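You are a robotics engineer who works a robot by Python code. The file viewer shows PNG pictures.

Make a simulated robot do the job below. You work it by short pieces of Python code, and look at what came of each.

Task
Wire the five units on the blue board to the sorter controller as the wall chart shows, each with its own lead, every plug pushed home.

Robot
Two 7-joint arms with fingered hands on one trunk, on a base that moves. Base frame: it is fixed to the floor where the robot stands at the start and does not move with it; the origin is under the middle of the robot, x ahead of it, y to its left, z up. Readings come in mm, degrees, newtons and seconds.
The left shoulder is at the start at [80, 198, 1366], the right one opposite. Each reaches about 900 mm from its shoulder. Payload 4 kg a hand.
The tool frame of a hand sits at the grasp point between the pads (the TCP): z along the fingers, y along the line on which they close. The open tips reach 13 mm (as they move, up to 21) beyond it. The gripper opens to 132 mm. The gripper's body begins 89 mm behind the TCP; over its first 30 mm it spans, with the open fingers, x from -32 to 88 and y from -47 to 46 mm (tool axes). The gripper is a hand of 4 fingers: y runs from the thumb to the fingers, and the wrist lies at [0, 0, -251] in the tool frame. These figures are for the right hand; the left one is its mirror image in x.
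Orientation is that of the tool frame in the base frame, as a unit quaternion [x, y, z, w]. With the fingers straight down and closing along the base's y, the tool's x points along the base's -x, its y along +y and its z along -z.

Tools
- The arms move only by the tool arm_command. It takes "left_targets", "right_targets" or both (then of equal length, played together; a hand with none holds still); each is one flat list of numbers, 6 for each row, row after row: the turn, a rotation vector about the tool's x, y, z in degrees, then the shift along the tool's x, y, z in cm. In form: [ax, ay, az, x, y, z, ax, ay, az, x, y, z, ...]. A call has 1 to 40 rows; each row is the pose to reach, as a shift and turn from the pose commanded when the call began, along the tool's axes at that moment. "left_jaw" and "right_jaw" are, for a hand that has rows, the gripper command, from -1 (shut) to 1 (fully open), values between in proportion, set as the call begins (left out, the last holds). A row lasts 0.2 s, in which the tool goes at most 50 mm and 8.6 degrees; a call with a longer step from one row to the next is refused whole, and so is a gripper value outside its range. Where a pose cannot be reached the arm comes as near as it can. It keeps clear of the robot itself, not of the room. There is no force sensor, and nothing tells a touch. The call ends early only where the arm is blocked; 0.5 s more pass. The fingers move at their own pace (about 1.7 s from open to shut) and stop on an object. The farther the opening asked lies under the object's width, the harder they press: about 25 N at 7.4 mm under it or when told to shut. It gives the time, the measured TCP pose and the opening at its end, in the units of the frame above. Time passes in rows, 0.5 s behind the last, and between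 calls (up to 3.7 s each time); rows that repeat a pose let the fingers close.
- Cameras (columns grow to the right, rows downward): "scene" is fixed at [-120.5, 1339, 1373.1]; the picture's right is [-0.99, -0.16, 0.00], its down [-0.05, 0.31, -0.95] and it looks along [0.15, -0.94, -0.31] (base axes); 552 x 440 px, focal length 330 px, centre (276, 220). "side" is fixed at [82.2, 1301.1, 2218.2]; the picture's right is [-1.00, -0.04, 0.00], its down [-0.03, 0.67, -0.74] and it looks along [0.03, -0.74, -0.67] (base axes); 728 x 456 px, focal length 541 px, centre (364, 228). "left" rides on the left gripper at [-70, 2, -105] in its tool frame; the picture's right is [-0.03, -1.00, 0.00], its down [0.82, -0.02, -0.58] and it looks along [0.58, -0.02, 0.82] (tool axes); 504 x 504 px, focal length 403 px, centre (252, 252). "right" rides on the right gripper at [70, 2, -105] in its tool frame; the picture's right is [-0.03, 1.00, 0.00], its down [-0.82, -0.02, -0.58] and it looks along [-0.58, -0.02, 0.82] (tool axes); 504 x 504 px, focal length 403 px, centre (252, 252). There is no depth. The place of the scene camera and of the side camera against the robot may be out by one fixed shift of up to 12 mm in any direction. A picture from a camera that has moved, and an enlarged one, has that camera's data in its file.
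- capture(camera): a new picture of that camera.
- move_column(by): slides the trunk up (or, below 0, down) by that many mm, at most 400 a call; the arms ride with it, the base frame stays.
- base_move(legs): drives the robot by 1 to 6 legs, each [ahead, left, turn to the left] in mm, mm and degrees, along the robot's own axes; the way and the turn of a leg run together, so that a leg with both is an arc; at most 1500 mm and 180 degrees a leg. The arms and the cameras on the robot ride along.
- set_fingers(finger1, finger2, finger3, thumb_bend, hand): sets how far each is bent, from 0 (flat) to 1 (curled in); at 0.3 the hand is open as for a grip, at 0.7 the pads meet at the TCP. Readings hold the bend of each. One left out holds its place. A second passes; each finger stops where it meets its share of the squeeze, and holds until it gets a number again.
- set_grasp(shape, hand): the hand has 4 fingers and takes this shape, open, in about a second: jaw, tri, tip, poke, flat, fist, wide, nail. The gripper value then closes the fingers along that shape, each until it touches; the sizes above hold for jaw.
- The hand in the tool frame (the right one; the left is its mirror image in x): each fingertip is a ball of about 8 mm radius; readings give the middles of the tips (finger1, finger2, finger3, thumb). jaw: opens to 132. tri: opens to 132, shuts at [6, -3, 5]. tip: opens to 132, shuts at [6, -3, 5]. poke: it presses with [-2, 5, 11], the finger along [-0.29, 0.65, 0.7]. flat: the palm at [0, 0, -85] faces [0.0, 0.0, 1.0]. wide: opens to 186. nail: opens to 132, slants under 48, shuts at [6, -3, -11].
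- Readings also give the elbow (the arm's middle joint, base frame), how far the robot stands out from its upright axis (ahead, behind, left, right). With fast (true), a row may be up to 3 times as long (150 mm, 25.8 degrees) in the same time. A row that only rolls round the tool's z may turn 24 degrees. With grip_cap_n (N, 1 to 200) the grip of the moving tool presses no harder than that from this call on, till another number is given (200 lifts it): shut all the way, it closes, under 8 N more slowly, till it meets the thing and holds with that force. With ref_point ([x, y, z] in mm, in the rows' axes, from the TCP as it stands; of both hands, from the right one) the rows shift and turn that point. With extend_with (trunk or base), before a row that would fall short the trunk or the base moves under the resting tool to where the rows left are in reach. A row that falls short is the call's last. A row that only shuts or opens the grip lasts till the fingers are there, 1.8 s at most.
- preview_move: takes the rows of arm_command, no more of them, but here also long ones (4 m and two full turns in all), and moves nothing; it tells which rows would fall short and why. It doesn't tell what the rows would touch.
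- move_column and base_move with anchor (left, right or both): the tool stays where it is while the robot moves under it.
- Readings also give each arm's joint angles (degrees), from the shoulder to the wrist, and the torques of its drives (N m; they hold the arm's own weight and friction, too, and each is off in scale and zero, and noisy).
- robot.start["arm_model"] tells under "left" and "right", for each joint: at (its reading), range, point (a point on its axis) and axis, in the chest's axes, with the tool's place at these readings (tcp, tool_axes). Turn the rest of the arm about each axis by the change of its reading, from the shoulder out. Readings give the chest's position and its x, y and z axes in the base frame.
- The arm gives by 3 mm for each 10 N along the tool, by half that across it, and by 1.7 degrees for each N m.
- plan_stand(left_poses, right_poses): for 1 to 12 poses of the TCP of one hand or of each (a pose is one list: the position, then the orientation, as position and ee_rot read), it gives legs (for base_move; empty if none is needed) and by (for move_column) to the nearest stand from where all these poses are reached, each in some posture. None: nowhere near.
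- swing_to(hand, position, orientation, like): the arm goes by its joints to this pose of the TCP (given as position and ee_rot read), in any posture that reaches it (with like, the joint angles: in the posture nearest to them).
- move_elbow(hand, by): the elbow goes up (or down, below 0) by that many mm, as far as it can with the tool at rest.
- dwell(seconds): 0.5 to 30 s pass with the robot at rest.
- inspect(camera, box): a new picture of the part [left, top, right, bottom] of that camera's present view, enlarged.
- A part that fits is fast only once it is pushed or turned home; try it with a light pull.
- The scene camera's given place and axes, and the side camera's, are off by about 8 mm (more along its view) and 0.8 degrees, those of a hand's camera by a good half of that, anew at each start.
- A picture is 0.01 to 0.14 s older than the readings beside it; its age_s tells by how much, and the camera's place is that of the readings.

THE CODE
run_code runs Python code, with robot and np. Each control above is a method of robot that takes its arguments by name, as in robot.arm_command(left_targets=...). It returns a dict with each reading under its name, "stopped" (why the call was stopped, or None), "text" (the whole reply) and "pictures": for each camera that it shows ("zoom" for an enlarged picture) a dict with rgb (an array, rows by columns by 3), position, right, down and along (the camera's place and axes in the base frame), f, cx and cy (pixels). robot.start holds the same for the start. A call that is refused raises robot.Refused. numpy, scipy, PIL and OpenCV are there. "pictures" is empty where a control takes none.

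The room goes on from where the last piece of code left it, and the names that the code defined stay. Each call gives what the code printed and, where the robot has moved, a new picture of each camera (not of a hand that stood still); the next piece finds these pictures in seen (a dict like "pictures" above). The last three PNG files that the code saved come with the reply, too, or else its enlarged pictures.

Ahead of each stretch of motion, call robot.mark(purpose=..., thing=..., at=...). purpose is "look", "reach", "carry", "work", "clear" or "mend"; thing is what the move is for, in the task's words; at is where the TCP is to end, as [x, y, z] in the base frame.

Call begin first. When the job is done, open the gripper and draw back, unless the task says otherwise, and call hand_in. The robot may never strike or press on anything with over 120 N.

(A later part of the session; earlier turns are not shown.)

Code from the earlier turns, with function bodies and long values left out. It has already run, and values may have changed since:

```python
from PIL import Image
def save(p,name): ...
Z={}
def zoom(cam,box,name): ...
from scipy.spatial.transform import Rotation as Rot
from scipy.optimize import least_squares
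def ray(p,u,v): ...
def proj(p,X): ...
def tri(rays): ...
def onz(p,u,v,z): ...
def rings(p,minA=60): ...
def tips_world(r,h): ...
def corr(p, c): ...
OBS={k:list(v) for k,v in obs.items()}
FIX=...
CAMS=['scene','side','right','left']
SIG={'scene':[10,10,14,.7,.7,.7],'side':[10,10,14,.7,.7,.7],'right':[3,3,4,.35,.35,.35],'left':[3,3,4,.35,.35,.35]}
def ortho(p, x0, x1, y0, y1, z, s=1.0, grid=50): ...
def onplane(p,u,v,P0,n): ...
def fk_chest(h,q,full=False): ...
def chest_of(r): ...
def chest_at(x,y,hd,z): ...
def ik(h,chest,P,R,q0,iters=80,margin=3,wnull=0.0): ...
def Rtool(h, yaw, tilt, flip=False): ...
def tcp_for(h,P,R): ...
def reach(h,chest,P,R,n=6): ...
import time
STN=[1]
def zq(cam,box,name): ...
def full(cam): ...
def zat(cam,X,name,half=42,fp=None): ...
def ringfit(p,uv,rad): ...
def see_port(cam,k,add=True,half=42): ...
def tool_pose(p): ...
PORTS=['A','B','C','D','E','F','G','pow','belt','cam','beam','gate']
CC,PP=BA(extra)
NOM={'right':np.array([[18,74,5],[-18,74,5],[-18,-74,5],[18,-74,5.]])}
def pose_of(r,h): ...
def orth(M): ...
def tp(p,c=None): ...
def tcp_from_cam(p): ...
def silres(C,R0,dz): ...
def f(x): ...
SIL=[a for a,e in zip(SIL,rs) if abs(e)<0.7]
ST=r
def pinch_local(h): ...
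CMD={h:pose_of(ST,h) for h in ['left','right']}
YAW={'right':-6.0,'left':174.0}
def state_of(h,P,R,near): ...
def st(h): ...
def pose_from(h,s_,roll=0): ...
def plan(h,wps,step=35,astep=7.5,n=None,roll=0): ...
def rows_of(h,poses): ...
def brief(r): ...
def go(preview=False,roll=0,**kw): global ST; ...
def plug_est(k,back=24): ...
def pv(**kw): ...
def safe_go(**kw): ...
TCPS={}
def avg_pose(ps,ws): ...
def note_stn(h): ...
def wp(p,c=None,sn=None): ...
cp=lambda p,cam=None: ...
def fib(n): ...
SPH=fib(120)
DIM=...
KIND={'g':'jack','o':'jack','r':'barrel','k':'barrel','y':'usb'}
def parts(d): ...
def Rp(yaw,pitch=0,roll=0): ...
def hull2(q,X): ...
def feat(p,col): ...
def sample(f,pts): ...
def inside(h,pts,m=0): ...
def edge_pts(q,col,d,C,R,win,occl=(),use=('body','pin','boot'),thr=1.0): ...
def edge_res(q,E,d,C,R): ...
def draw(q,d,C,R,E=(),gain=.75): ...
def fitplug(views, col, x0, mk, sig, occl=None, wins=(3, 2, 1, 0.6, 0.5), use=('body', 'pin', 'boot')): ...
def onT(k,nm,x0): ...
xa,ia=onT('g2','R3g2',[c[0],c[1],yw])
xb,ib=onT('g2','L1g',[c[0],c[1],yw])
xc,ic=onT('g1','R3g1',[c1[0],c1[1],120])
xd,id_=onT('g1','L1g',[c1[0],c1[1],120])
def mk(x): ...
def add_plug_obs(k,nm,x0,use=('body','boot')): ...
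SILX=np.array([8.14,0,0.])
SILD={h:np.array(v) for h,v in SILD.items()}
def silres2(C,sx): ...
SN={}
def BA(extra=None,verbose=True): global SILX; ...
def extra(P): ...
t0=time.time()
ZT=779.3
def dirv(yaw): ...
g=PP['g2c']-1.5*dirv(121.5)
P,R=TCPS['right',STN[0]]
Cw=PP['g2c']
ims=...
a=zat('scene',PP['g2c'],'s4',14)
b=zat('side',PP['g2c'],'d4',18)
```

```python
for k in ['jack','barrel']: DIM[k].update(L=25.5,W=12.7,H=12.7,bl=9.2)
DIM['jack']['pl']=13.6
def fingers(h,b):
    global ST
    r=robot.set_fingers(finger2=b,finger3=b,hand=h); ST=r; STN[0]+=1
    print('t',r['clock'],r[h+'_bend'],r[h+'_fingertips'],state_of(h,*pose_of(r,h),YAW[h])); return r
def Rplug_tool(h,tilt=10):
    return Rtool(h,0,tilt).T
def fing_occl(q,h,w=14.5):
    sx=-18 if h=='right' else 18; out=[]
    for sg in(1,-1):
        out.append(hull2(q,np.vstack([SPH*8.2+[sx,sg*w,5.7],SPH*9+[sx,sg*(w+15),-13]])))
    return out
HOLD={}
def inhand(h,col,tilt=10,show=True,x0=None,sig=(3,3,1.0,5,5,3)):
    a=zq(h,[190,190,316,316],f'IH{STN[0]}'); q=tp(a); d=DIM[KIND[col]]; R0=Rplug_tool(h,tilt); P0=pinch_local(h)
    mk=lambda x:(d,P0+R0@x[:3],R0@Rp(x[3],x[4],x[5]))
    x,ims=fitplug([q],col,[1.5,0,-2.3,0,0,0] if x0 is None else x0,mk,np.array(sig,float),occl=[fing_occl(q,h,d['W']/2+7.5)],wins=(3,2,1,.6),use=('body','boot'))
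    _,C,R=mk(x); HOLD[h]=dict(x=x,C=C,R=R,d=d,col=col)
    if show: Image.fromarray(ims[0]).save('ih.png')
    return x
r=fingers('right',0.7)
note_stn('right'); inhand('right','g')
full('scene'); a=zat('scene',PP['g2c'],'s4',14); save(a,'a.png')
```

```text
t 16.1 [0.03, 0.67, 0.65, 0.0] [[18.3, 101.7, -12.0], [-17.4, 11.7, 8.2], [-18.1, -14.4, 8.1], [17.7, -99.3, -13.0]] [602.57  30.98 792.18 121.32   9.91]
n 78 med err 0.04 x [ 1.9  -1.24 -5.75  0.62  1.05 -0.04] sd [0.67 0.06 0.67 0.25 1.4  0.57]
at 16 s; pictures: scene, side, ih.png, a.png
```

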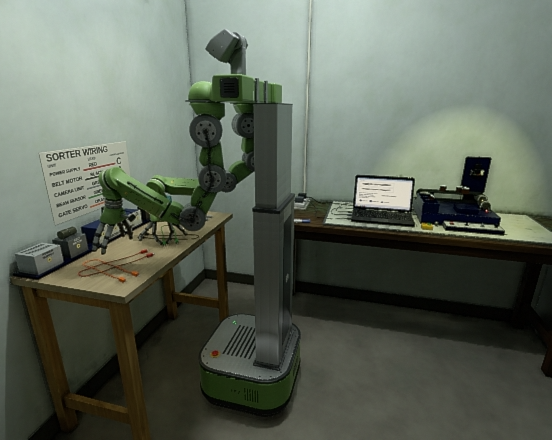

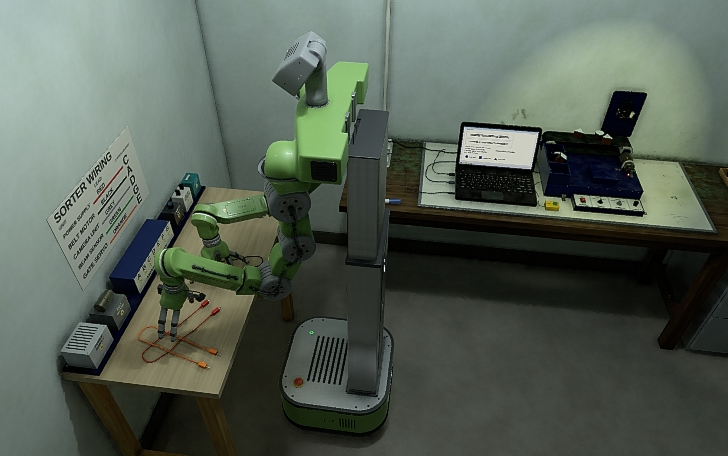

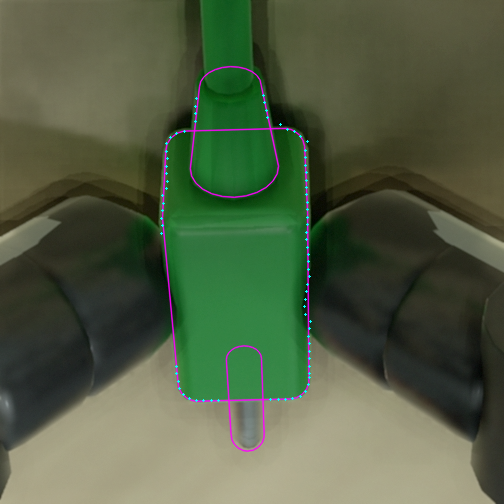

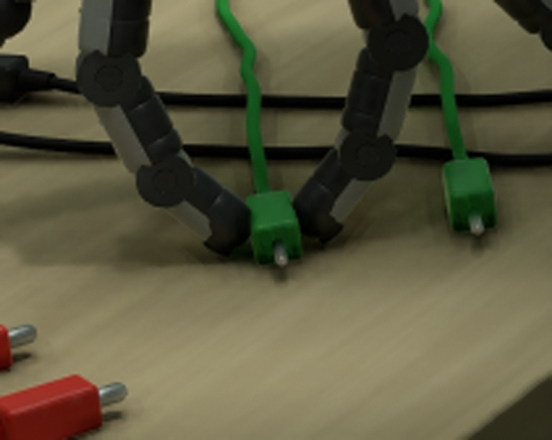

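```python
d_=PP['A']-PP['G']; YB=float(np.degrees(np.arctan2(d_[1],d_[0]))-90); NB=dirv(YB); LB=dirv(YB+90); UP=np.array([0,0,1.]); print(YB)
def pre(h,port,gap,col='g'):
    d=HOLD[h]['d']; x=HOLD[h]['x']
    return PP[port]-NB*(gap+d['L']/2+d['pl']+x[0])-LB*x[1]-UP*x[2]
s0=st('right'); tg=pre('right','beam',20)
W=[[s0[0]+2,s0[1]-3,s0[2]+28,119,10],[635,-90,860,75,10],[715,-310,850,15,10],[*tg,YB,10]]
robot.mark(purpose='carry',thing='green lead plug to the beam sensor',at=[round(x) for x in pose_from('right',W[-1])[0]])
r=safe_go(right=dict(wps=W,step=28))
if r:
    print(r['right_fingertips'],r['right_bend'])
    note_stn('right'); inhand('right','g',x0=HOLD['right']['x'],sig=(3,3,1.5,5,8,3)); p=see_port('right','beam')
    a=zq('right',[170,200,336,366],'w'); save(a,'a.png')
```

```text
-5.637718230206758
21 rows
t 20.8 stopped None chest z 1300.8
left meas [700.42 263.25 879.75 354.02  10.1 ] cmd [700. 265. 880. 354.  10.] q [23.7, -4.3, 20.0, 110.2, 115.5, 158.2, -0.4] elbow [380.3, 187.8, 982.4]
right meas [ 779.53 -360.17  835.75   -5.75   10.11] cmd [ 781.81 -359.07  835.08   -5.64   10.  ] q [10.4, 2.3, 45.1, 57.3, 143.3, 116.0, 41.0] elbow [421.7, -268.9, 1044.5]
[[18.3, 101.7, -12.0], [-18.6, 10.8, 9.3], [-18.1, -14.4, 8.1], [17.7, -99.3, -13.0]] [0.03, 0.66, 0.65, 0.0]
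n 78 med err 0.1 x [ 2.09 -2.   -7.42 -0.08  3.22 -3.66] sd [1.2  0.1  1.23 0.34 2.4  1.23]
beam pred [249.95 249.36] found [268.16 246.68 196.14 231.55   1.  ] mm/px 0.077
at 21 s; pictures: scene, right, side, ih.png, a.png
```

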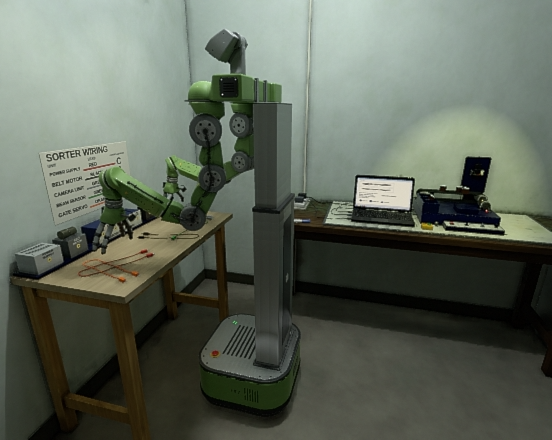

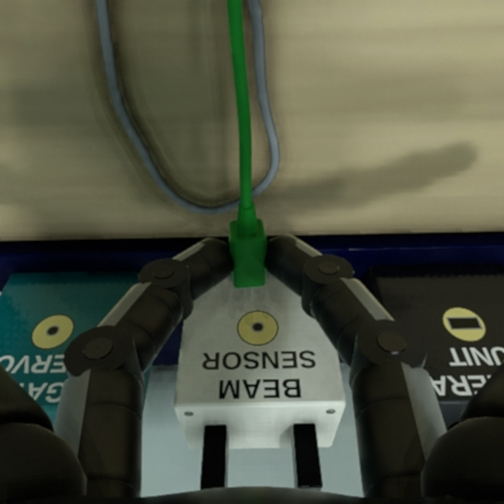

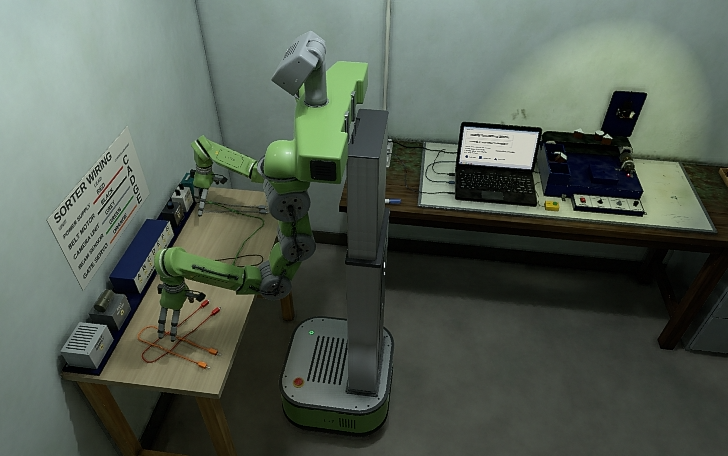

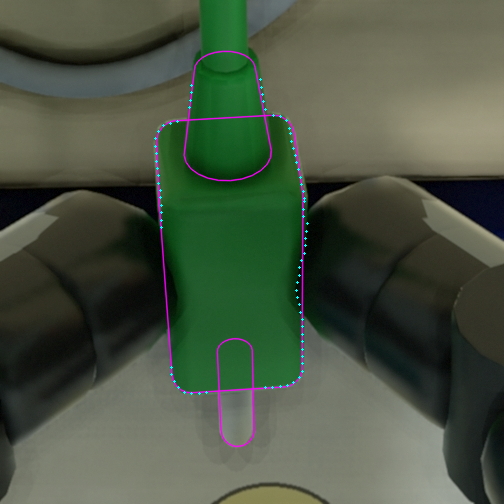

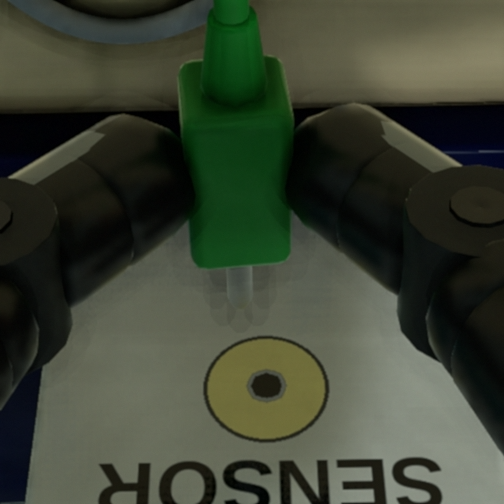

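```python
full('scene');full('side')
a=zat('scene',PP['beam']-25*NB,'s5',14); b=zat('side',PP['beam']-25*NB,'d5',16)
save(a,'a.png'); save(b,'b.png')
a=zq('right',[208,250,292,334],'w2'); im=a['rgb'].astype(float); im=np.clip((im-30)*2,0,255).astype(np.uint8); Image.fromarray(im).save('c.png')
```

```text
at 21 s; pictures: a.png, b.png, c.png
```

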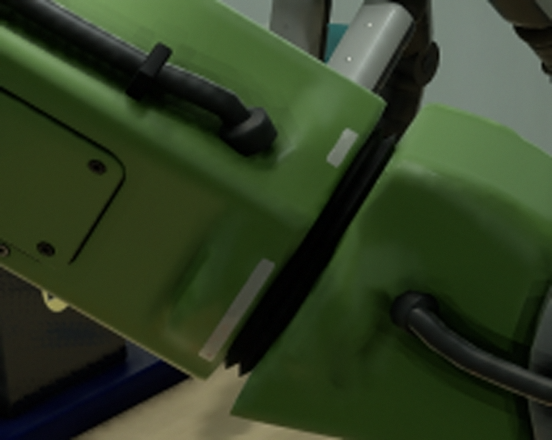

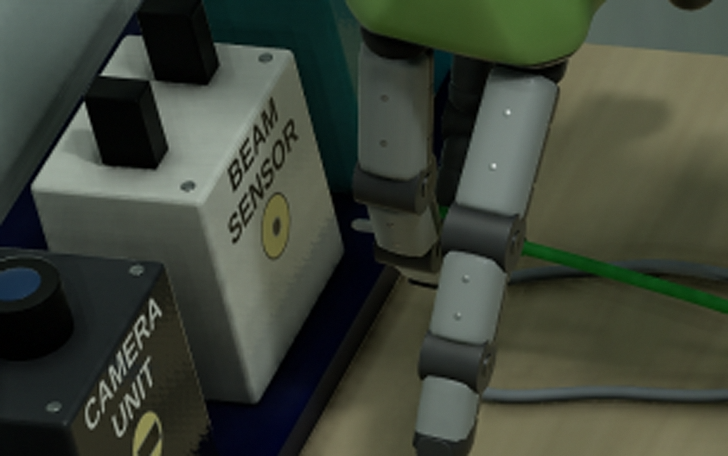

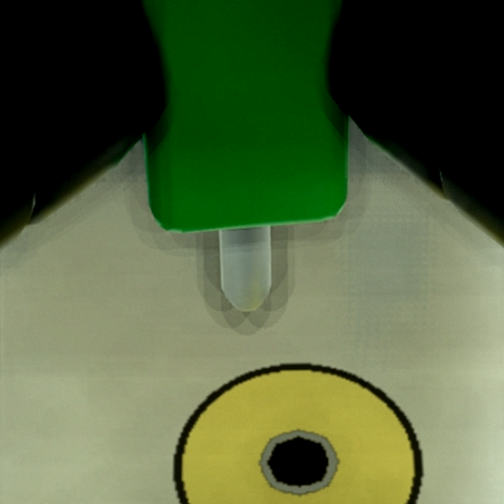

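```python
BM=np.array([NB,LB,UP])
def rel(port,obs):
    rays=[]
    for nm,puv,tuv in obs:
        q=wp(Z[nm]); o,d=ray(q,*puv); X=PP[port]; off=(X-o)-((X-o)@d)*d
        o2,d2=ray(q,*tuv); rays.append((o2+off,d2))
    X,e=tri(rays); print('tip rel port (N,L,U)',BM@(X-PP[port]),'miss',np.round(e,2)); return BM@(X-PP[port])
def model_rel(h,port,nm,puv):
    q=wp(Z[nm]); o,d=ray(q,*puv); X=PP[port]; off=(X-o)-((X-o)@d)*d
    P,R=TCPS[h,Z[nm]['stn']]; H=HOLD[h]; dd=H['d']
    T=P+R@(H['C']+H['R']@[dd['L']/2+dd['pl']-dd.get('pr',0),0,0])+off
    ax=BM@(R@H['R'][:,0]); print('model tip rel port',BM@(T-X),'yaw',np.degrees(np.arctan2(ax[1],ax[0])).round(1),'pitch',np.degrees(np.arcsin(ax[2])).round(1),'roll',np.degrees(np.arcsin((R@H['R'][:,1])[2])).round(1),'off',BM@off); return BM@(T-X)
rel('beam',[('d5',(276.5,227.5),(359,225.3)),('w2',(299,462),(245.5,286))])
model_rel('right','beam','w2',(299,462))
```

```text
tip rel port (N,L,U) [-23.    -3.5    0.65] miss [0.03 0.03]
model tip rel port [-23.43  -3.29   0.9 ] yaw -0.2 pitch 3.4 roll -3.6 off [ 0.38 -1.48  0.57]
at 21 s; pictures: none, as the robot has not moved
```

```python
def tip_local(h):
    H=HOLD[h]; dd=H['d']; return H['C']+H['R']@[dd['L']/2+dd['pl']-dd.get('pr',0),0,0]
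def moverel(h,steps,hold=0):
    # steps: cumulative (N,L,U[,dyaw,dpitch,droll]) about the pin's tip, one row each
    global ST
    P0,R0=CMD[h]; T=P0+R0@tip_local(h); poses=[]
    for s_ in steps:
        s_=list(s_)+[0]*(6-len(s_))
        dR=Rot.from_rotvec(np.radians(s_[3]*UP-s_[4]*LB+s_[5]*NB)).as_matrix(); R=dR@R0
        poses.append((T+BM.T@np.array(s_[:3])-R@tip_local(h),R))
    poses+=[poses[-1]]*hold
    r=robot.arm_command(**{h+'_targets':rows_of(h,poses)}); ST=r; STN[0]+=1; CMD[h]=poses[-1]
    P,R=pose_of(r,h)
    print('t',r['clock'],'stopped',r['stopped'],'meas-cmd (N,L,U)',BM@((P+R@tip_local(h))-(CMD[h][0]+CMD[h][1]@tip_local(h))),'tips',r[h+'_fingertips'][1:3],'tq',r[h+'_joint torques'])
    return r
def ramp(v,fr): return [np.array(v,float)*f for f in fr]
robot.mark(purpose='work',thing='green lead plug into the beam sensor',at=[round(x) for x in CMD['right'][0]+38*NB])
r=moverel('right',[(6,1.8,-.4,0,-1.2,0),(13,3.2,-.7,0,-2.5,0),(17,3.45,-.7,0,-2.8,0),(18.3,3.45,-.7,0,-2.8,0)])
def look(h,port,side=True,scene=False):
    note_stn(h); ims=[]
    a=zat(h,PP[port]-NB*4,'w2',42); im=a['rgb'].astype(float); lo,hi=np.percentile(im,(1,99)); Image.fromarray(np.clip((im-lo)/(hi-lo)*255,0,255).astype(np.uint8)).save('a.png')
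    if side: full('side'); save(zat('side',PP[port]-10*NB,'d5',14),'b.png')
    if scene: full('scene'); save(zat('scene',PP[port]-10*NB,'s5',14),'c.png')
look('right','beam')
```

```text
t 22.1 stopped None meas-cmd (N,L,U) [-0.35  0.31  2.86] tips [[-18.6, 10.8, 9.3], [-18.1, -14.4, 8.1]] tq [0.13, 13.96, 12.74, 4.97, -0.17, -0.04, 0.0]
at 22 s; pictures: scene, right, side, a.png, b.png
```

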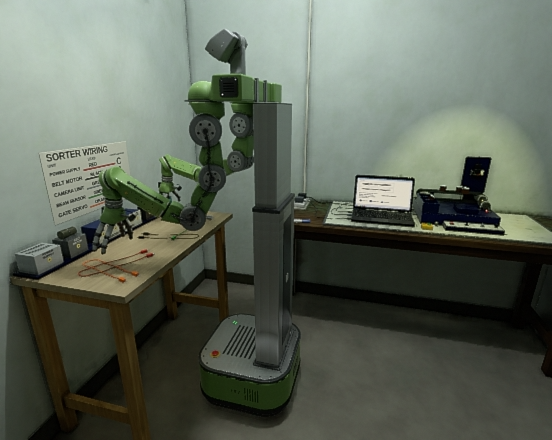

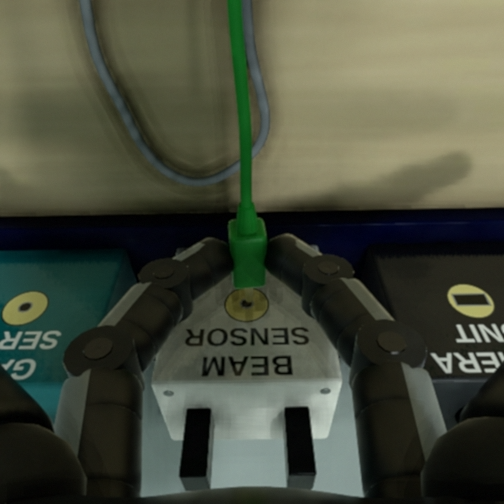

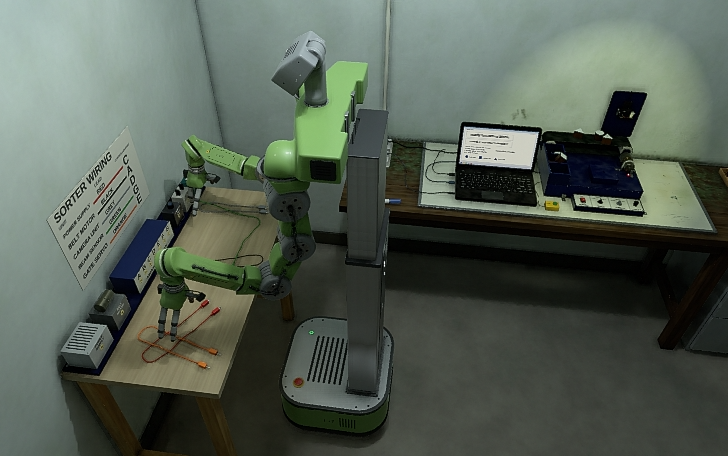

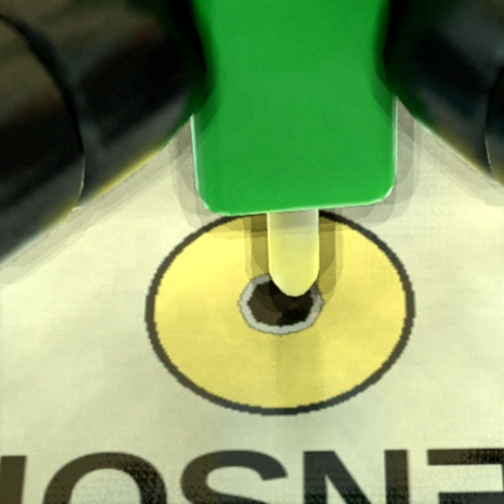

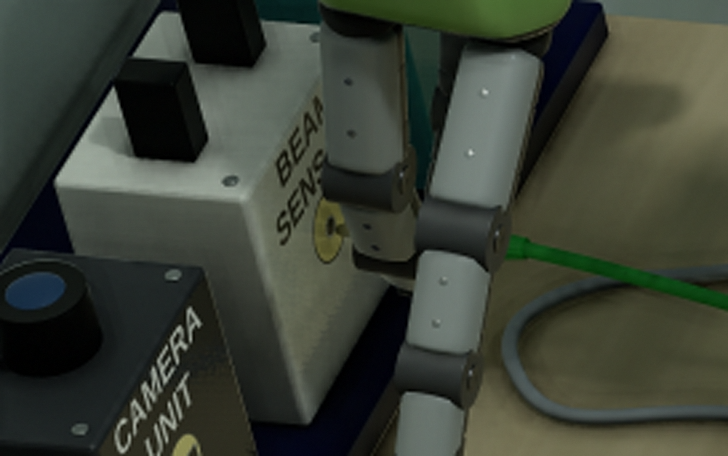

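```python
rel('beam',[('d5',(330.5,228.5),(343,229.5)),('w2',(281,303),(294.5,271))])
model_rel('right','beam','w2',(281,303))
for k in ['cam','gate']: see_port('right',k)
inhand('right','g',x0=HOLD['right']['x'],sig=(3,3,.5,5,1,3),show=False)
def locate(h,obs):
    # obs: (port,picture,u,v) of this station -> TCP pose that fits them
    def f(sn): 
        return np.r_[np.concatenate([(proj(wp(Z[n],None,sn),PP[k])-[u,v])*np.linalg.norm(PP[k]-Z[n]['position'])/Z[n]['f']/0.15 for k,n,u,v in obs]),sn/[2,2,2,.15,.15,.15]]
    s_=least_squares(f,np.zeros(6)); P,R=TCPS[h,Z[obs[0][1]]['stn']]
    P=P+s_.x[:3]; R=Rot.from_rotvec(np.radians(s_.x[3:])).as_matrix()@R
    print('station shift',BM@s_.x[:3],s_.x[3:],'res',np.round(f(s_.x)[:-6]*.15,2)); return P,R
ob=[(k,)+OBS[k][-1] for k in ['cam','gate']]+[('beam','w2',281,303)]
P,R=locate('right',ob); print(BM@(P+R@tip_local('right')-PP['beam']))
for k in ['cam','gate']: print(OBS[k][-1])
```

```text
tip rel port (N,L,U) [-3.96  1.01  0.72] miss [0.23 0.23]
model tip rel port [-4.55  1.23  0.54] yaw -0.2 pitch 0.5 roll -3.7 off [-0.65 -1.87 -0.69]
cam pred [275.26 249.66] found [305.21 270.18 173.55 287.34   1.  ] mm/px 0.071
gate pred [139.37 251.95] found [150.01 271.82 170.37 288.09   1.  ] mm/px 0.072
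n 77 med err 0.08 x [ 2.07 -2.07 -7.41 -0.16  3.52 -4.58] sd [0.4  0.07 0.38 0.33 0.9  0.74]
station shift [-0.06 -1.82 -1.65] [ 0.11 -0.    0.14] res [ 0.08 -0.17  0.09 -0.15 -0.21  0.36]
[-3.97  1.3  -0.29]
('right7_cam', 305.2059020996094, 270.181884765625)
('right7_gate', 150.0092315673828, 271.81597900390625)
at 22 s; pictures: 125_zoom.png, 126_zoom.png, 127_zoom.png
```

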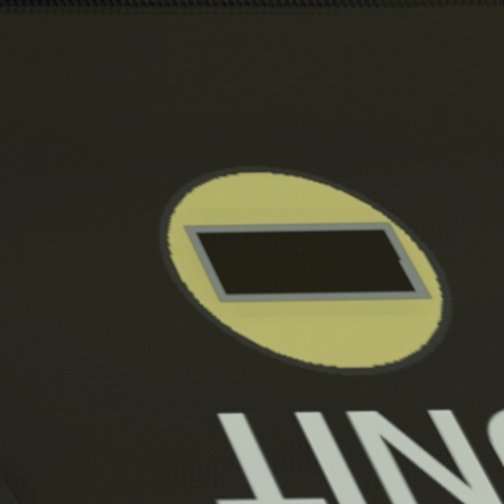

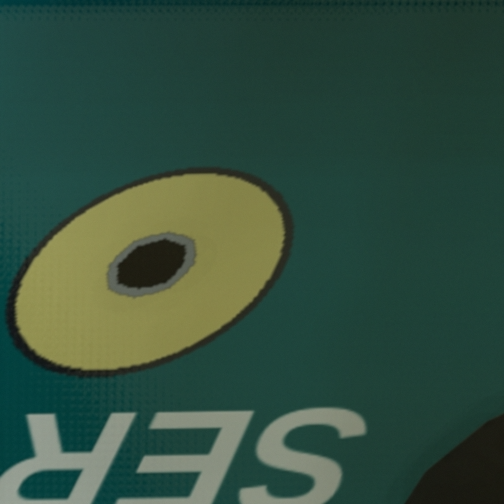

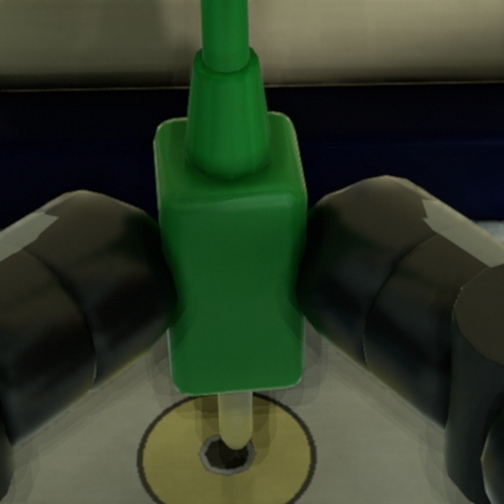

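```python
r=moverel('right',[(0.7,-1.1,-.4),(2.5,-1.1,-.4),(6,-1.1,-.4),(10,-1.1,-.4),(14,-1.1,-.4),(17,-1.1,-.4),(18,-1.1,-.4)],hold=1)
look('right','beam'); inhand('right','g',x0=HOLD['right']['x'],sig=(3,3,.5,5,3,3))
```

```text
t 23.7 stopped None meas-cmd (N,L,U) [-2.77  1.16 -0.64] tips [[-18.6, 10.8, 9.3], [-18.1, -14.4, 8.1]] tq [0.98, 16.17, 13.87, 5.07, -0.05, -0.54, 0.07]
n 53 med err 0.07 x [-2.75 -1.93 -7.46 -0.14  3.76 -2.82] sd [0.54 0.07 0.46 0.32 2.59 1.02]
at 24 s; pictures: scene, right, side, a.png, b.png, ih.png
```

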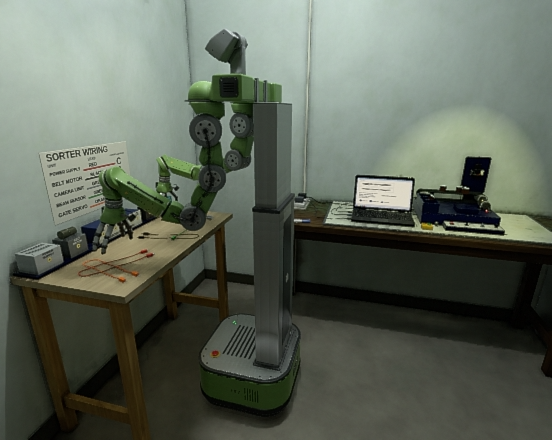

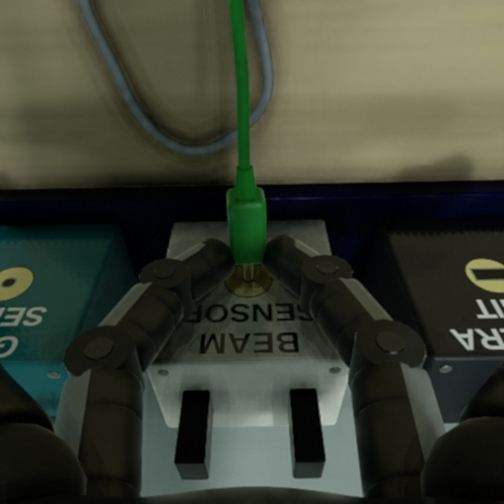

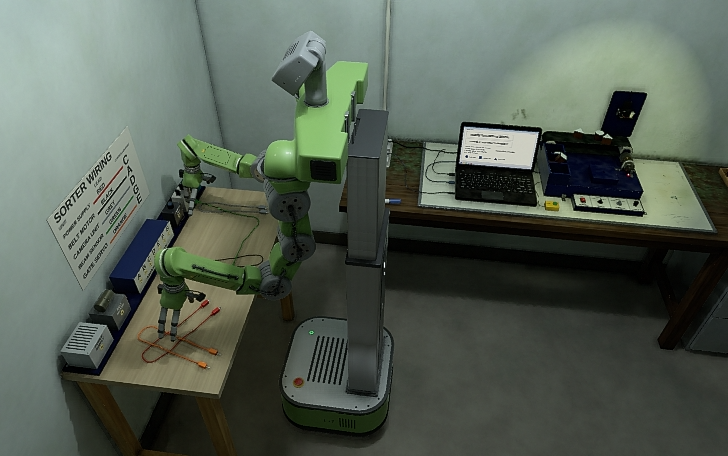

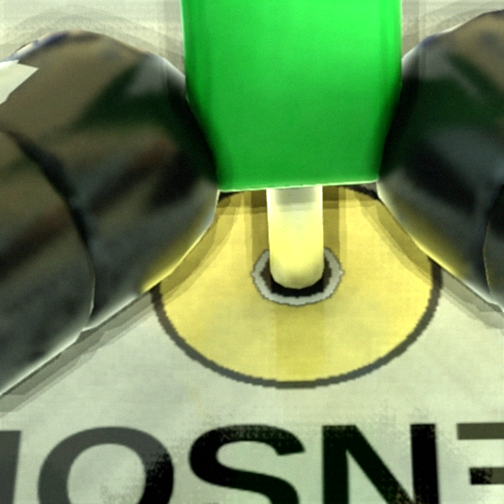

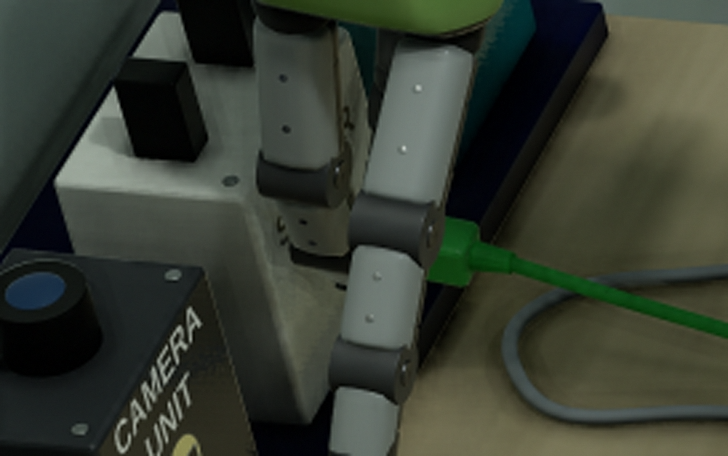

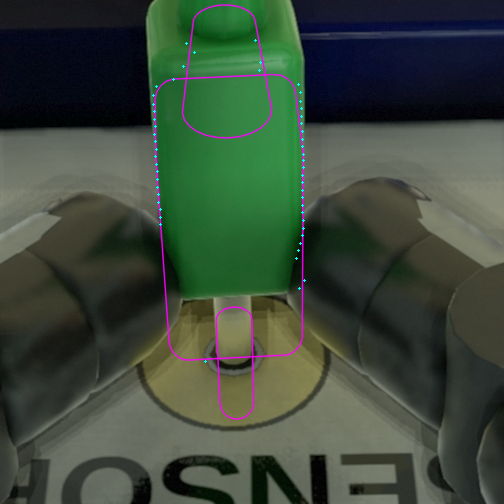

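```python
def jac(r,h,Xw):
    c_,cR=chest_of(r); T,RT,pts,axs=fk_chest(h,r[h+'_joint angles'],True)
    pts=pts@cR.T+c_; axs=axs@cR.T
    return np.cross(axs,Xw-pts)/1000,axs
P,R=pose_of(ST,'right'); Jv,axs=jac(ST,'right',P+R@[-18,0,8])
print('J (per N along N,L,U)\n',Jv@BM.T)
dt=np.array(ST['right_joint torques'])-np.array([0.13,13.96,12.74,4.97,-0.17,-0.04,0.0]); print(dt)
w=1/np.array([.4,.8,.5,.3,.08,.08,.05]); F=np.linalg.lstsq((Jv@BM.T)*w[:,None],dt*w,rcond=None)[0]; print('force by hand',F)
a=zq('right',[180,160,320,300],'IHx'); q=tp(a); h='right'; d=DIM['jack']; R0=Rplug_tool(h); P0=pinch_local(h)
mk=lambda x:(d,P0+R0@x[:3],R0@Rp(x[3],x[4],x[5]))
x,ims=fitplug([q],'g',[-11,-2,-7.4,0,3,-3],mk,np.array([5,3,1.5,5,8,3.]),occl=[fing_occl(q,h,13)],wins=(4,3,2,1,.6),use=('body','boot'))
Image.fromarray(ims[0]).save('ih.png')
_,C,Rr=mk(x); HOLD[h].update(x=x,C=C,R=Rr)
model_rel('right','beam','w2',(297,273))
```

```text
J (per N along N,L,U)
 [[-0.08 -0.55  0.  ]
 [ 0.46 -0.07  0.56]
 [ 0.3  -0.05  0.51]
 [ 0.23 -0.04  0.36]
 [ 0.04  0.26  0.01]
 [-0.15  0.16 -0.03]
 [ 0.   -0.02  0.  ]]
[ 0.85  2.21  1.13  0.1   0.12 -0.5   0.07]
force by hand [ 3.1  -0.33 -0.47]
n 89 med err 0.09 x [-10.4   -2.15  -9.1   -0.09   9.34  -4.44] sd [0.89 0.07 1.11 0.24 3.71 1.06]
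model tip rel port [ 0.21 -0.12  0.24] yaw -0.2 pitch 6.5 roll -4.4 off [ 0.88 -2.75  1.01]
at 24 s; pictures: ih.png
```

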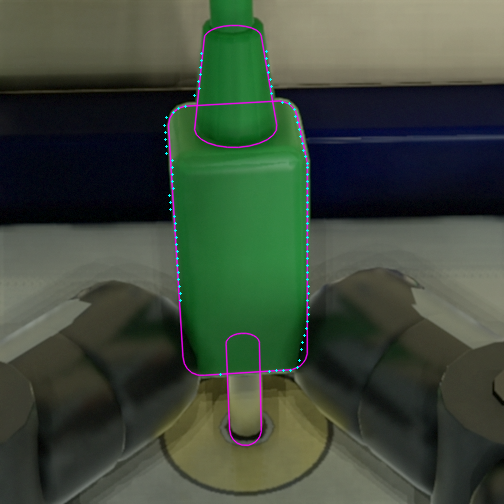

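```python
print(ST['text'])
import inspect as _i
print([m for m in dir(robot) if not m.startswith('_')])
```

```text
clock: 23.7
left_position: [681.6, 265.3, 882.3]
left_ee_rot: [0.995, -0.052, 0.088, 0.004]
left_gripper_width: 132.0
left_shape: jaw
left_bend: [0.3, 0.3, 0.3, 0.3]
left_fingertips: [[-17.8, 74.2, 5.2], [18.5, 74.3, 4.8], [18.2, -73.4, 5.1], [-18.0, -74.2, 4.8]]
left_joint angles: [23.7, -4.3, 20.0, 110.2, 115.5, 158.2, -0.4]
left_joint torques: [1.18, 8.71, 8.65, 5.52, 0.05, -0.06, 0.12]
left_elbow: [380.3, 187.8, 982.4]
right_position: [797.4, -357.0, 838.1]
right_ee_rot: [0.05, 0.997, -0.003, 0.062]
right_gripper_width: 185.9
right_shape: fingers
right_bend: [0.03, 0.66, 0.65, 0.0]
right_fingertips: [[18.3, 101.7, -12.0], [-18.6, 10.8, 9.3], [-18.1, -14.4, 8.1], [17.7, -99.3, -13.0]]
right_joint angles: [8.9, 15.2, 38.5, 47.0, 143.3, 114.4, 43.2]
right_joint torques: [0.98, 16.17, 13.87, 5.07, -0.05, -0.54, 0.07]
right_elbow: [466.9, -273.1, 1066.0]
right joints allow a turn about the tool's z of: [130.0, -220.0]
trunk travel left (down, up): [-709.0, 131.0]
robot x, y, heading: [212.2, -21.4, -6.0]
stands out: [644.0, 275.0, 416.0, 385.0]
chest position: [217.3, -20.5, 1300.8]
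chest axes: [[0.9946, -0.1039, -0.0018], [0.1039, 0.9946, -0.0001], [0.0018, 0.0, 1.0]]
['Refused', 'start']
at 24 s; pictures: none, as the robot has not moved
```

```python
old=Z['IHx']['rgb'].copy()
r=robot.dwell(seconds=1.0); ST=r; print(r['clock'],r['right_position'],r['right_joint torques'],r['right_fingertips'])
a=zq('right',[180,160,320,300],'IHx2')
Image.fromarray(np.hstack([old,a['rgb']])).save('a.png')
```

```text
24.7 [797.9, -357.2, 838.3] [1.11, 16.17, 14.24, 5.59, -0.09, -0.49, 0.07] [[18.3, 101.7, -12.0], [-18.6, 10.8, 9.3], [-18.1, -14.4, 8.1], [17.7, -99.3, -13.0]]
at 25 s; pictures: scene, side, a.png
```

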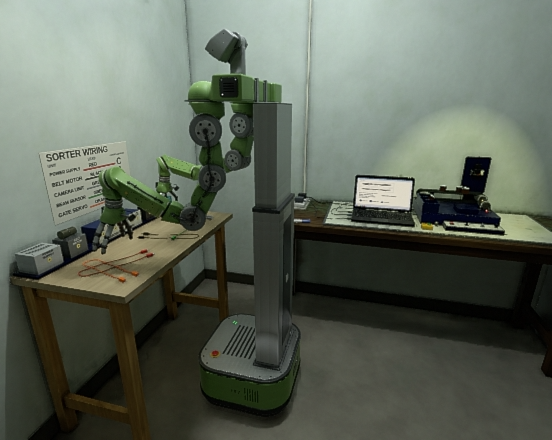

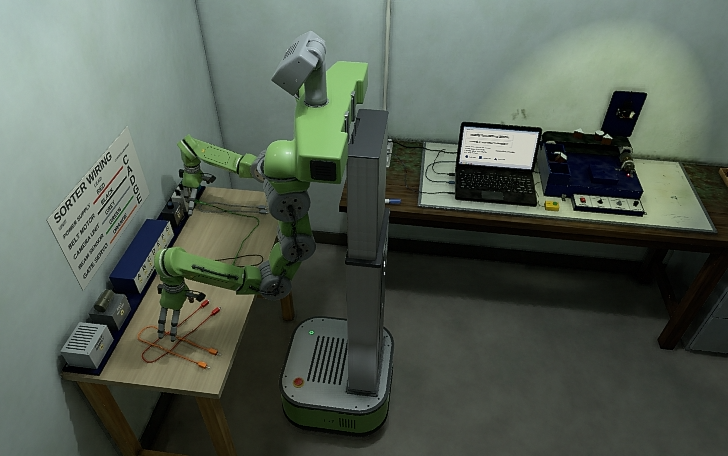

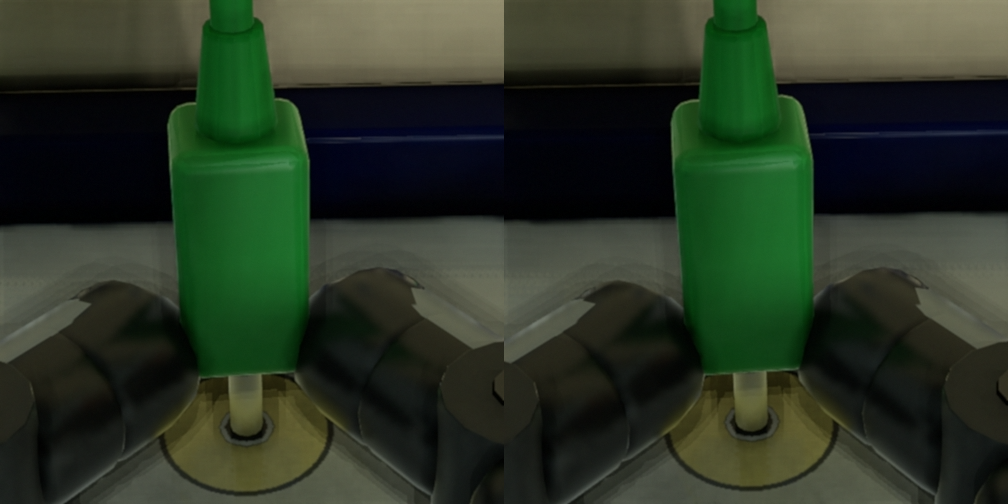

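```python
robot.mark(purpose='mend',thing='green lead plug: firmer pinch',at=[round(x) for x in CMD['right'][0]])
r=fingers('right',0.82); print(r['right_joint torques'])
a=zq('right',[180,160,320,300],'IHx3')
Image.fromarray(np.hstack([old,a['rgb']])).save('a.png')
p=note_stn('right'); save(p,'b.png')
```

```text
t 26.4 [0.03, 0.66, 0.67, 0.0] [[17.5, 100.6, -11.3], [-18.6, 11.7, 8.3], [-17.5, -12.0, 6.7], [17.7, -99.3, -13.0]] [ 816.48 -358.77  835.31   -5.75    7.24]
[-0.98, 15.35, 14.58, 5.9, 0.28, -0.01, -0.05]
at 26 s; pictures: scene, side, a.png, b.png
```

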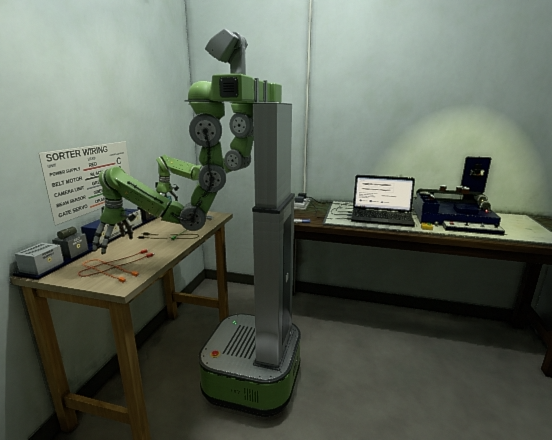

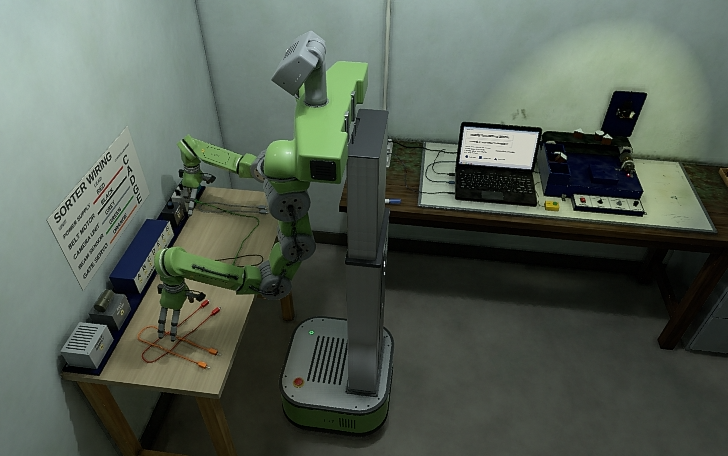

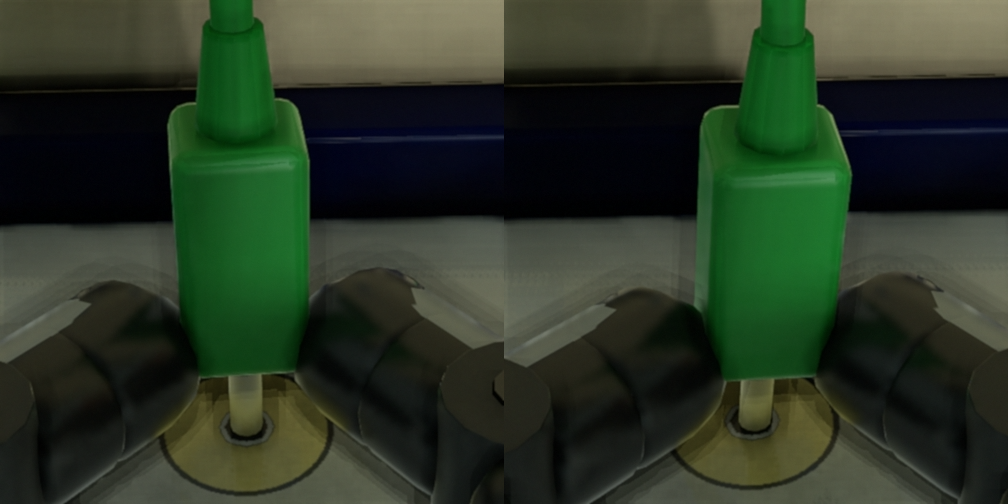

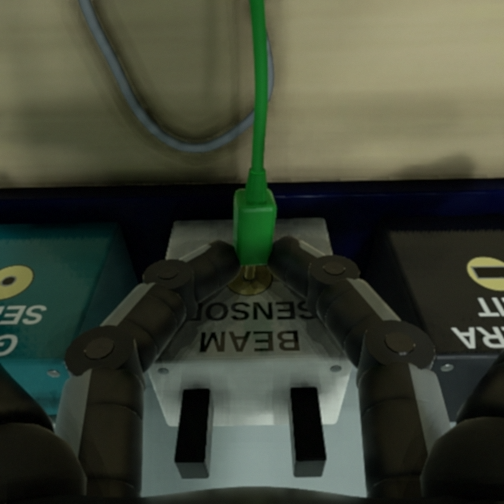

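```python
def inhand2(h,x0,sig=(5,3,1.5,6,8,4),box=(180,160,320,300),w=13,tilt=10):
    a=zq(h,list(box),f'IH{STN[0]}'); q=tp(a); col=HOLD[h]['col']; d=HOLD[h]['d']; R0=Rplug_tool(h,tilt); P0=pinch_local(h)
    mk=lambda x:(d,P0+R0@x[:3],R0@Rp(x[3],x[4],x[5]))
    x,ims=fitplug([q],col,x0,mk,np.array(sig,float),occl=[fing_occl(q,h,w)],wins=(4,3,2,1,.6),use=('body','boot'))
    Image.fromarray(ims[0]).save('ih.png'); _,C,Rr=mk(x); HOLD[h].update(x=x,C=C,R=Rr); return x
inhand2('right',[-10,0.5,-7.5,-4,4,-3])
look('right','beam',side=True)
model_rel('right','beam',f'IH{STN[0]}',(248,426))
```

```text
n 74 med err 0.19 x [-11.03   0.69  -7.57  -2.84   5.37  -4.39] sd [0.77 0.07 0.95 0.38 2.81 1.17]
model tip rel port [-0.22  1.39  0.16] yaw -2.9 pitch 2.7 roll -4.6 off [ 0.05 -2.55  0.13]
at 26 s; pictures: ih.png, a.png, b.png
```

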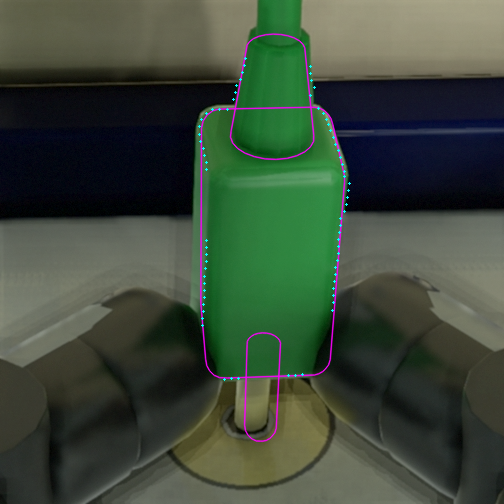

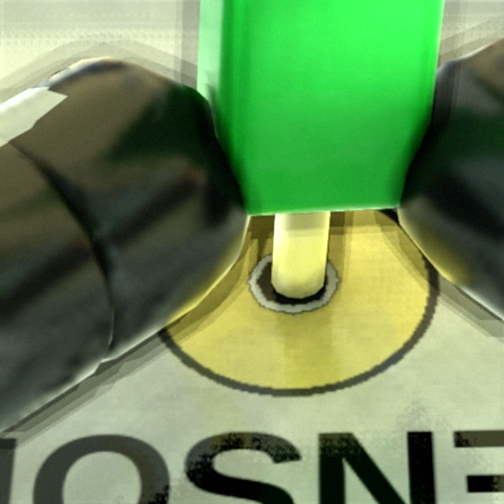

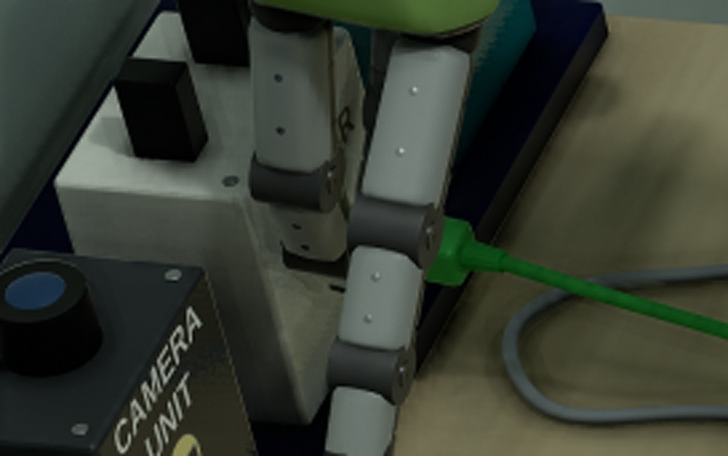

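```python
robot.mark(purpose='work',thing='green lead plug into the beam sensor',at=[round(x) for x in CMD['right'][0]+4*NB])
r=moverel('right',[(0,-1.4,0),(2,-1.4,0),(4,-1.4,0)])
look('right','beam',side=False); a=zq('right',[180,160,320,300],'IHx3'); save(a,'b.png')
```

```text
t 27.5 stopped None meas-cmd (N,L,U) [0.5  0.47 1.25] tips [[-18.6, 11.7, 8.3], [-18.2, -11.0, 6.8]] tq [0.17, 16.12, 13.63, 5.39, -0.08, -0.23, 0.05]
at 27 s; pictures: scene, right, side, a.png, b.png
```

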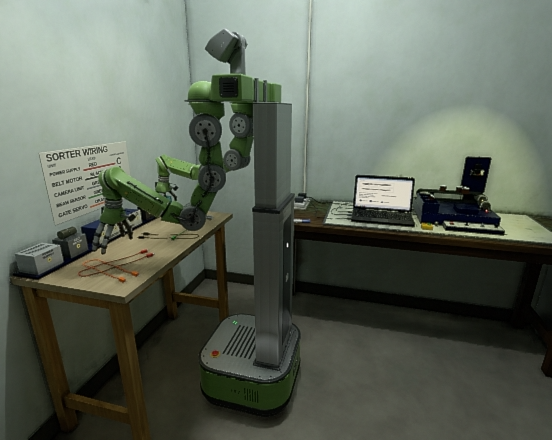

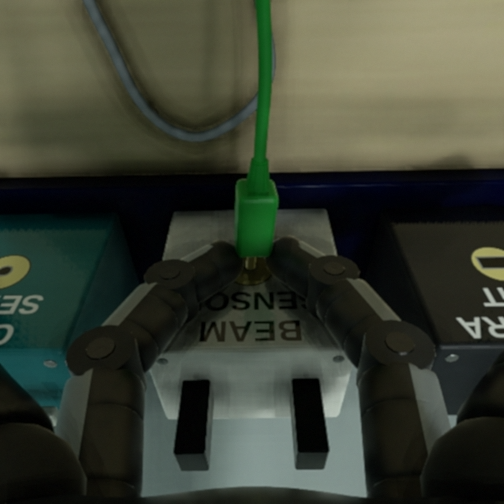

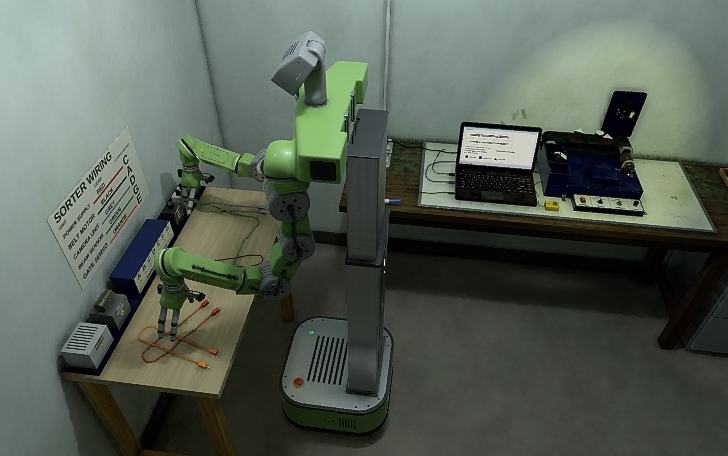

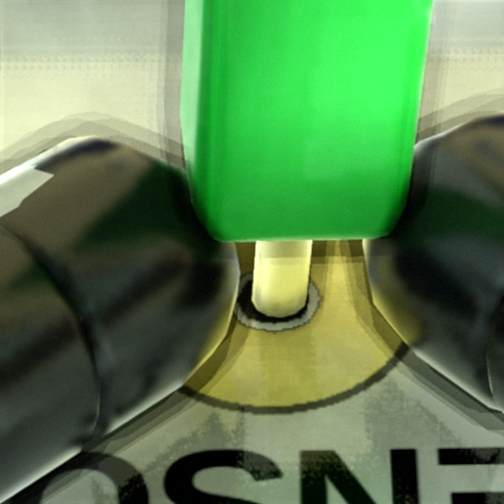

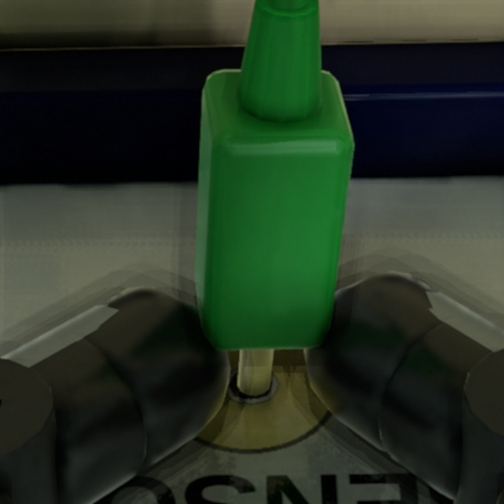

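```python
robot.mark(purpose='mend',thing='green lead plug: secure it to grip anew',at=[round(x) for x in CMD['right'][0]])
r=robot.set_fingers(finger1=0.8,thumb_bend=0.8,hand='right'); ST=r; STN[0]+=1
print(r['clock'],r['right_bend'],r['right_fingertips'],r['right_joint torques'],r['right_gripper_width'])
p=note_stn('right'); save(p,'a.png'); full('side'); save(zat('side',PP['beam']-30*NB,'d5',14),'b.png')
```

```text
28.7 [0.41, 0.66, 0.67, 0.66] [[18.1, 53.7, 11.3], [-18.6, 11.7, 8.3], [-18.2, -11.0, 6.8], [17.7, -12.9, 4.9]] [1.02, 15.66, 13.59, 5.24, -0.15, -0.1, 0.03] 52.1
at 29 s; pictures: scene, right, side, a.png, b.png
```

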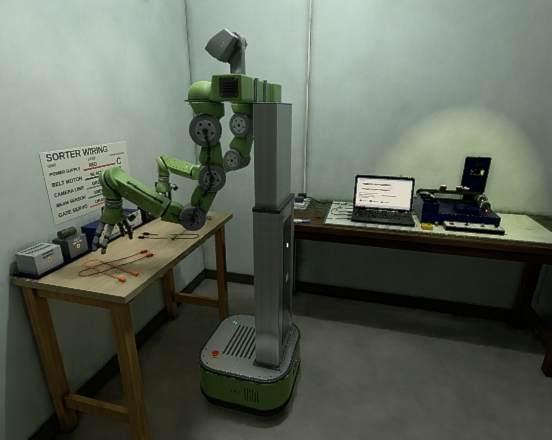

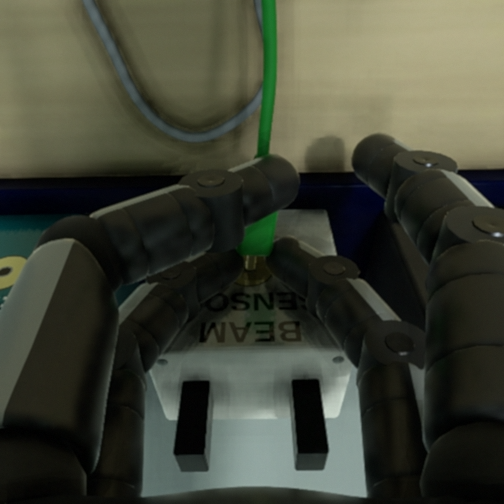

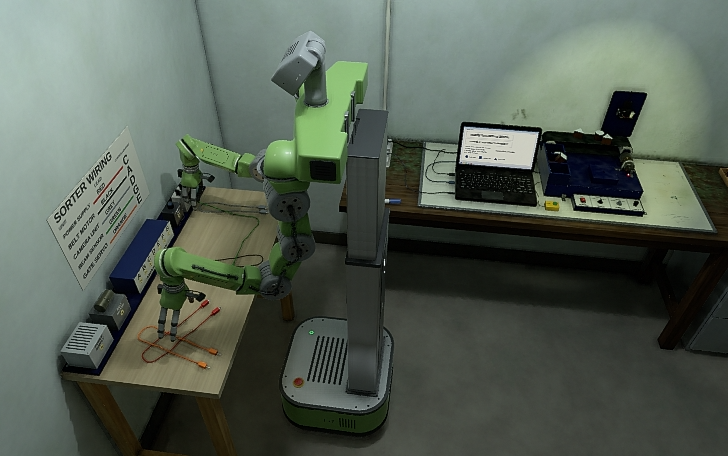

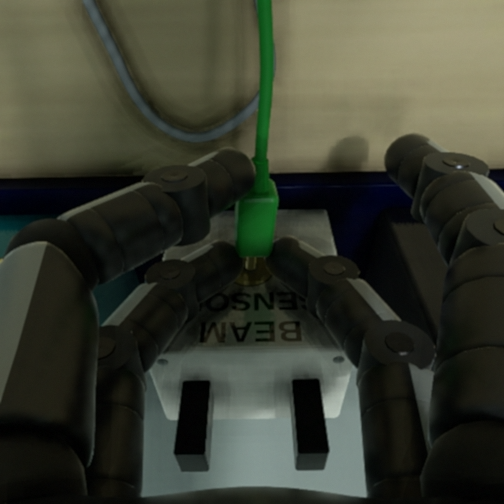

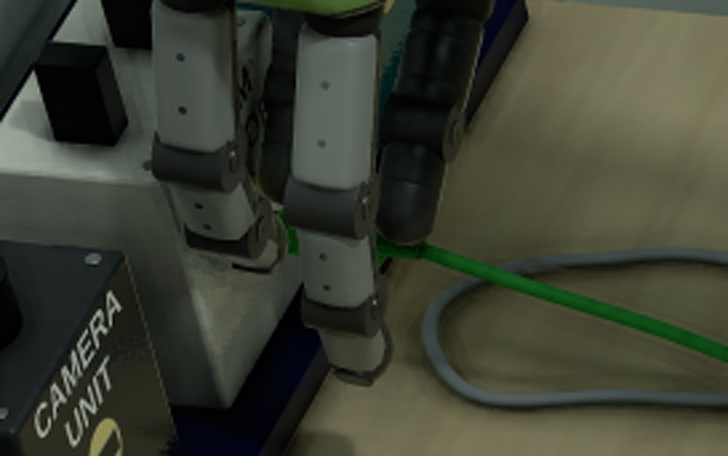

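```python
p=full('right'); save(p,'a.png')
r=robot.inspect(camera='side',box=[185,195,225,220]); save(r['pictures']['zoom'],'b.png'); print(r['text']); print({k:v for k,v in r.items() if k not in('pictures','text')})
```

```text
16.00 times; it has an f, cx and cy of its own
{'stopped': None, '16.00 times; it has an f, cx and cy of its own': ''}
at 29 s; pictures: a.png, b.png
```

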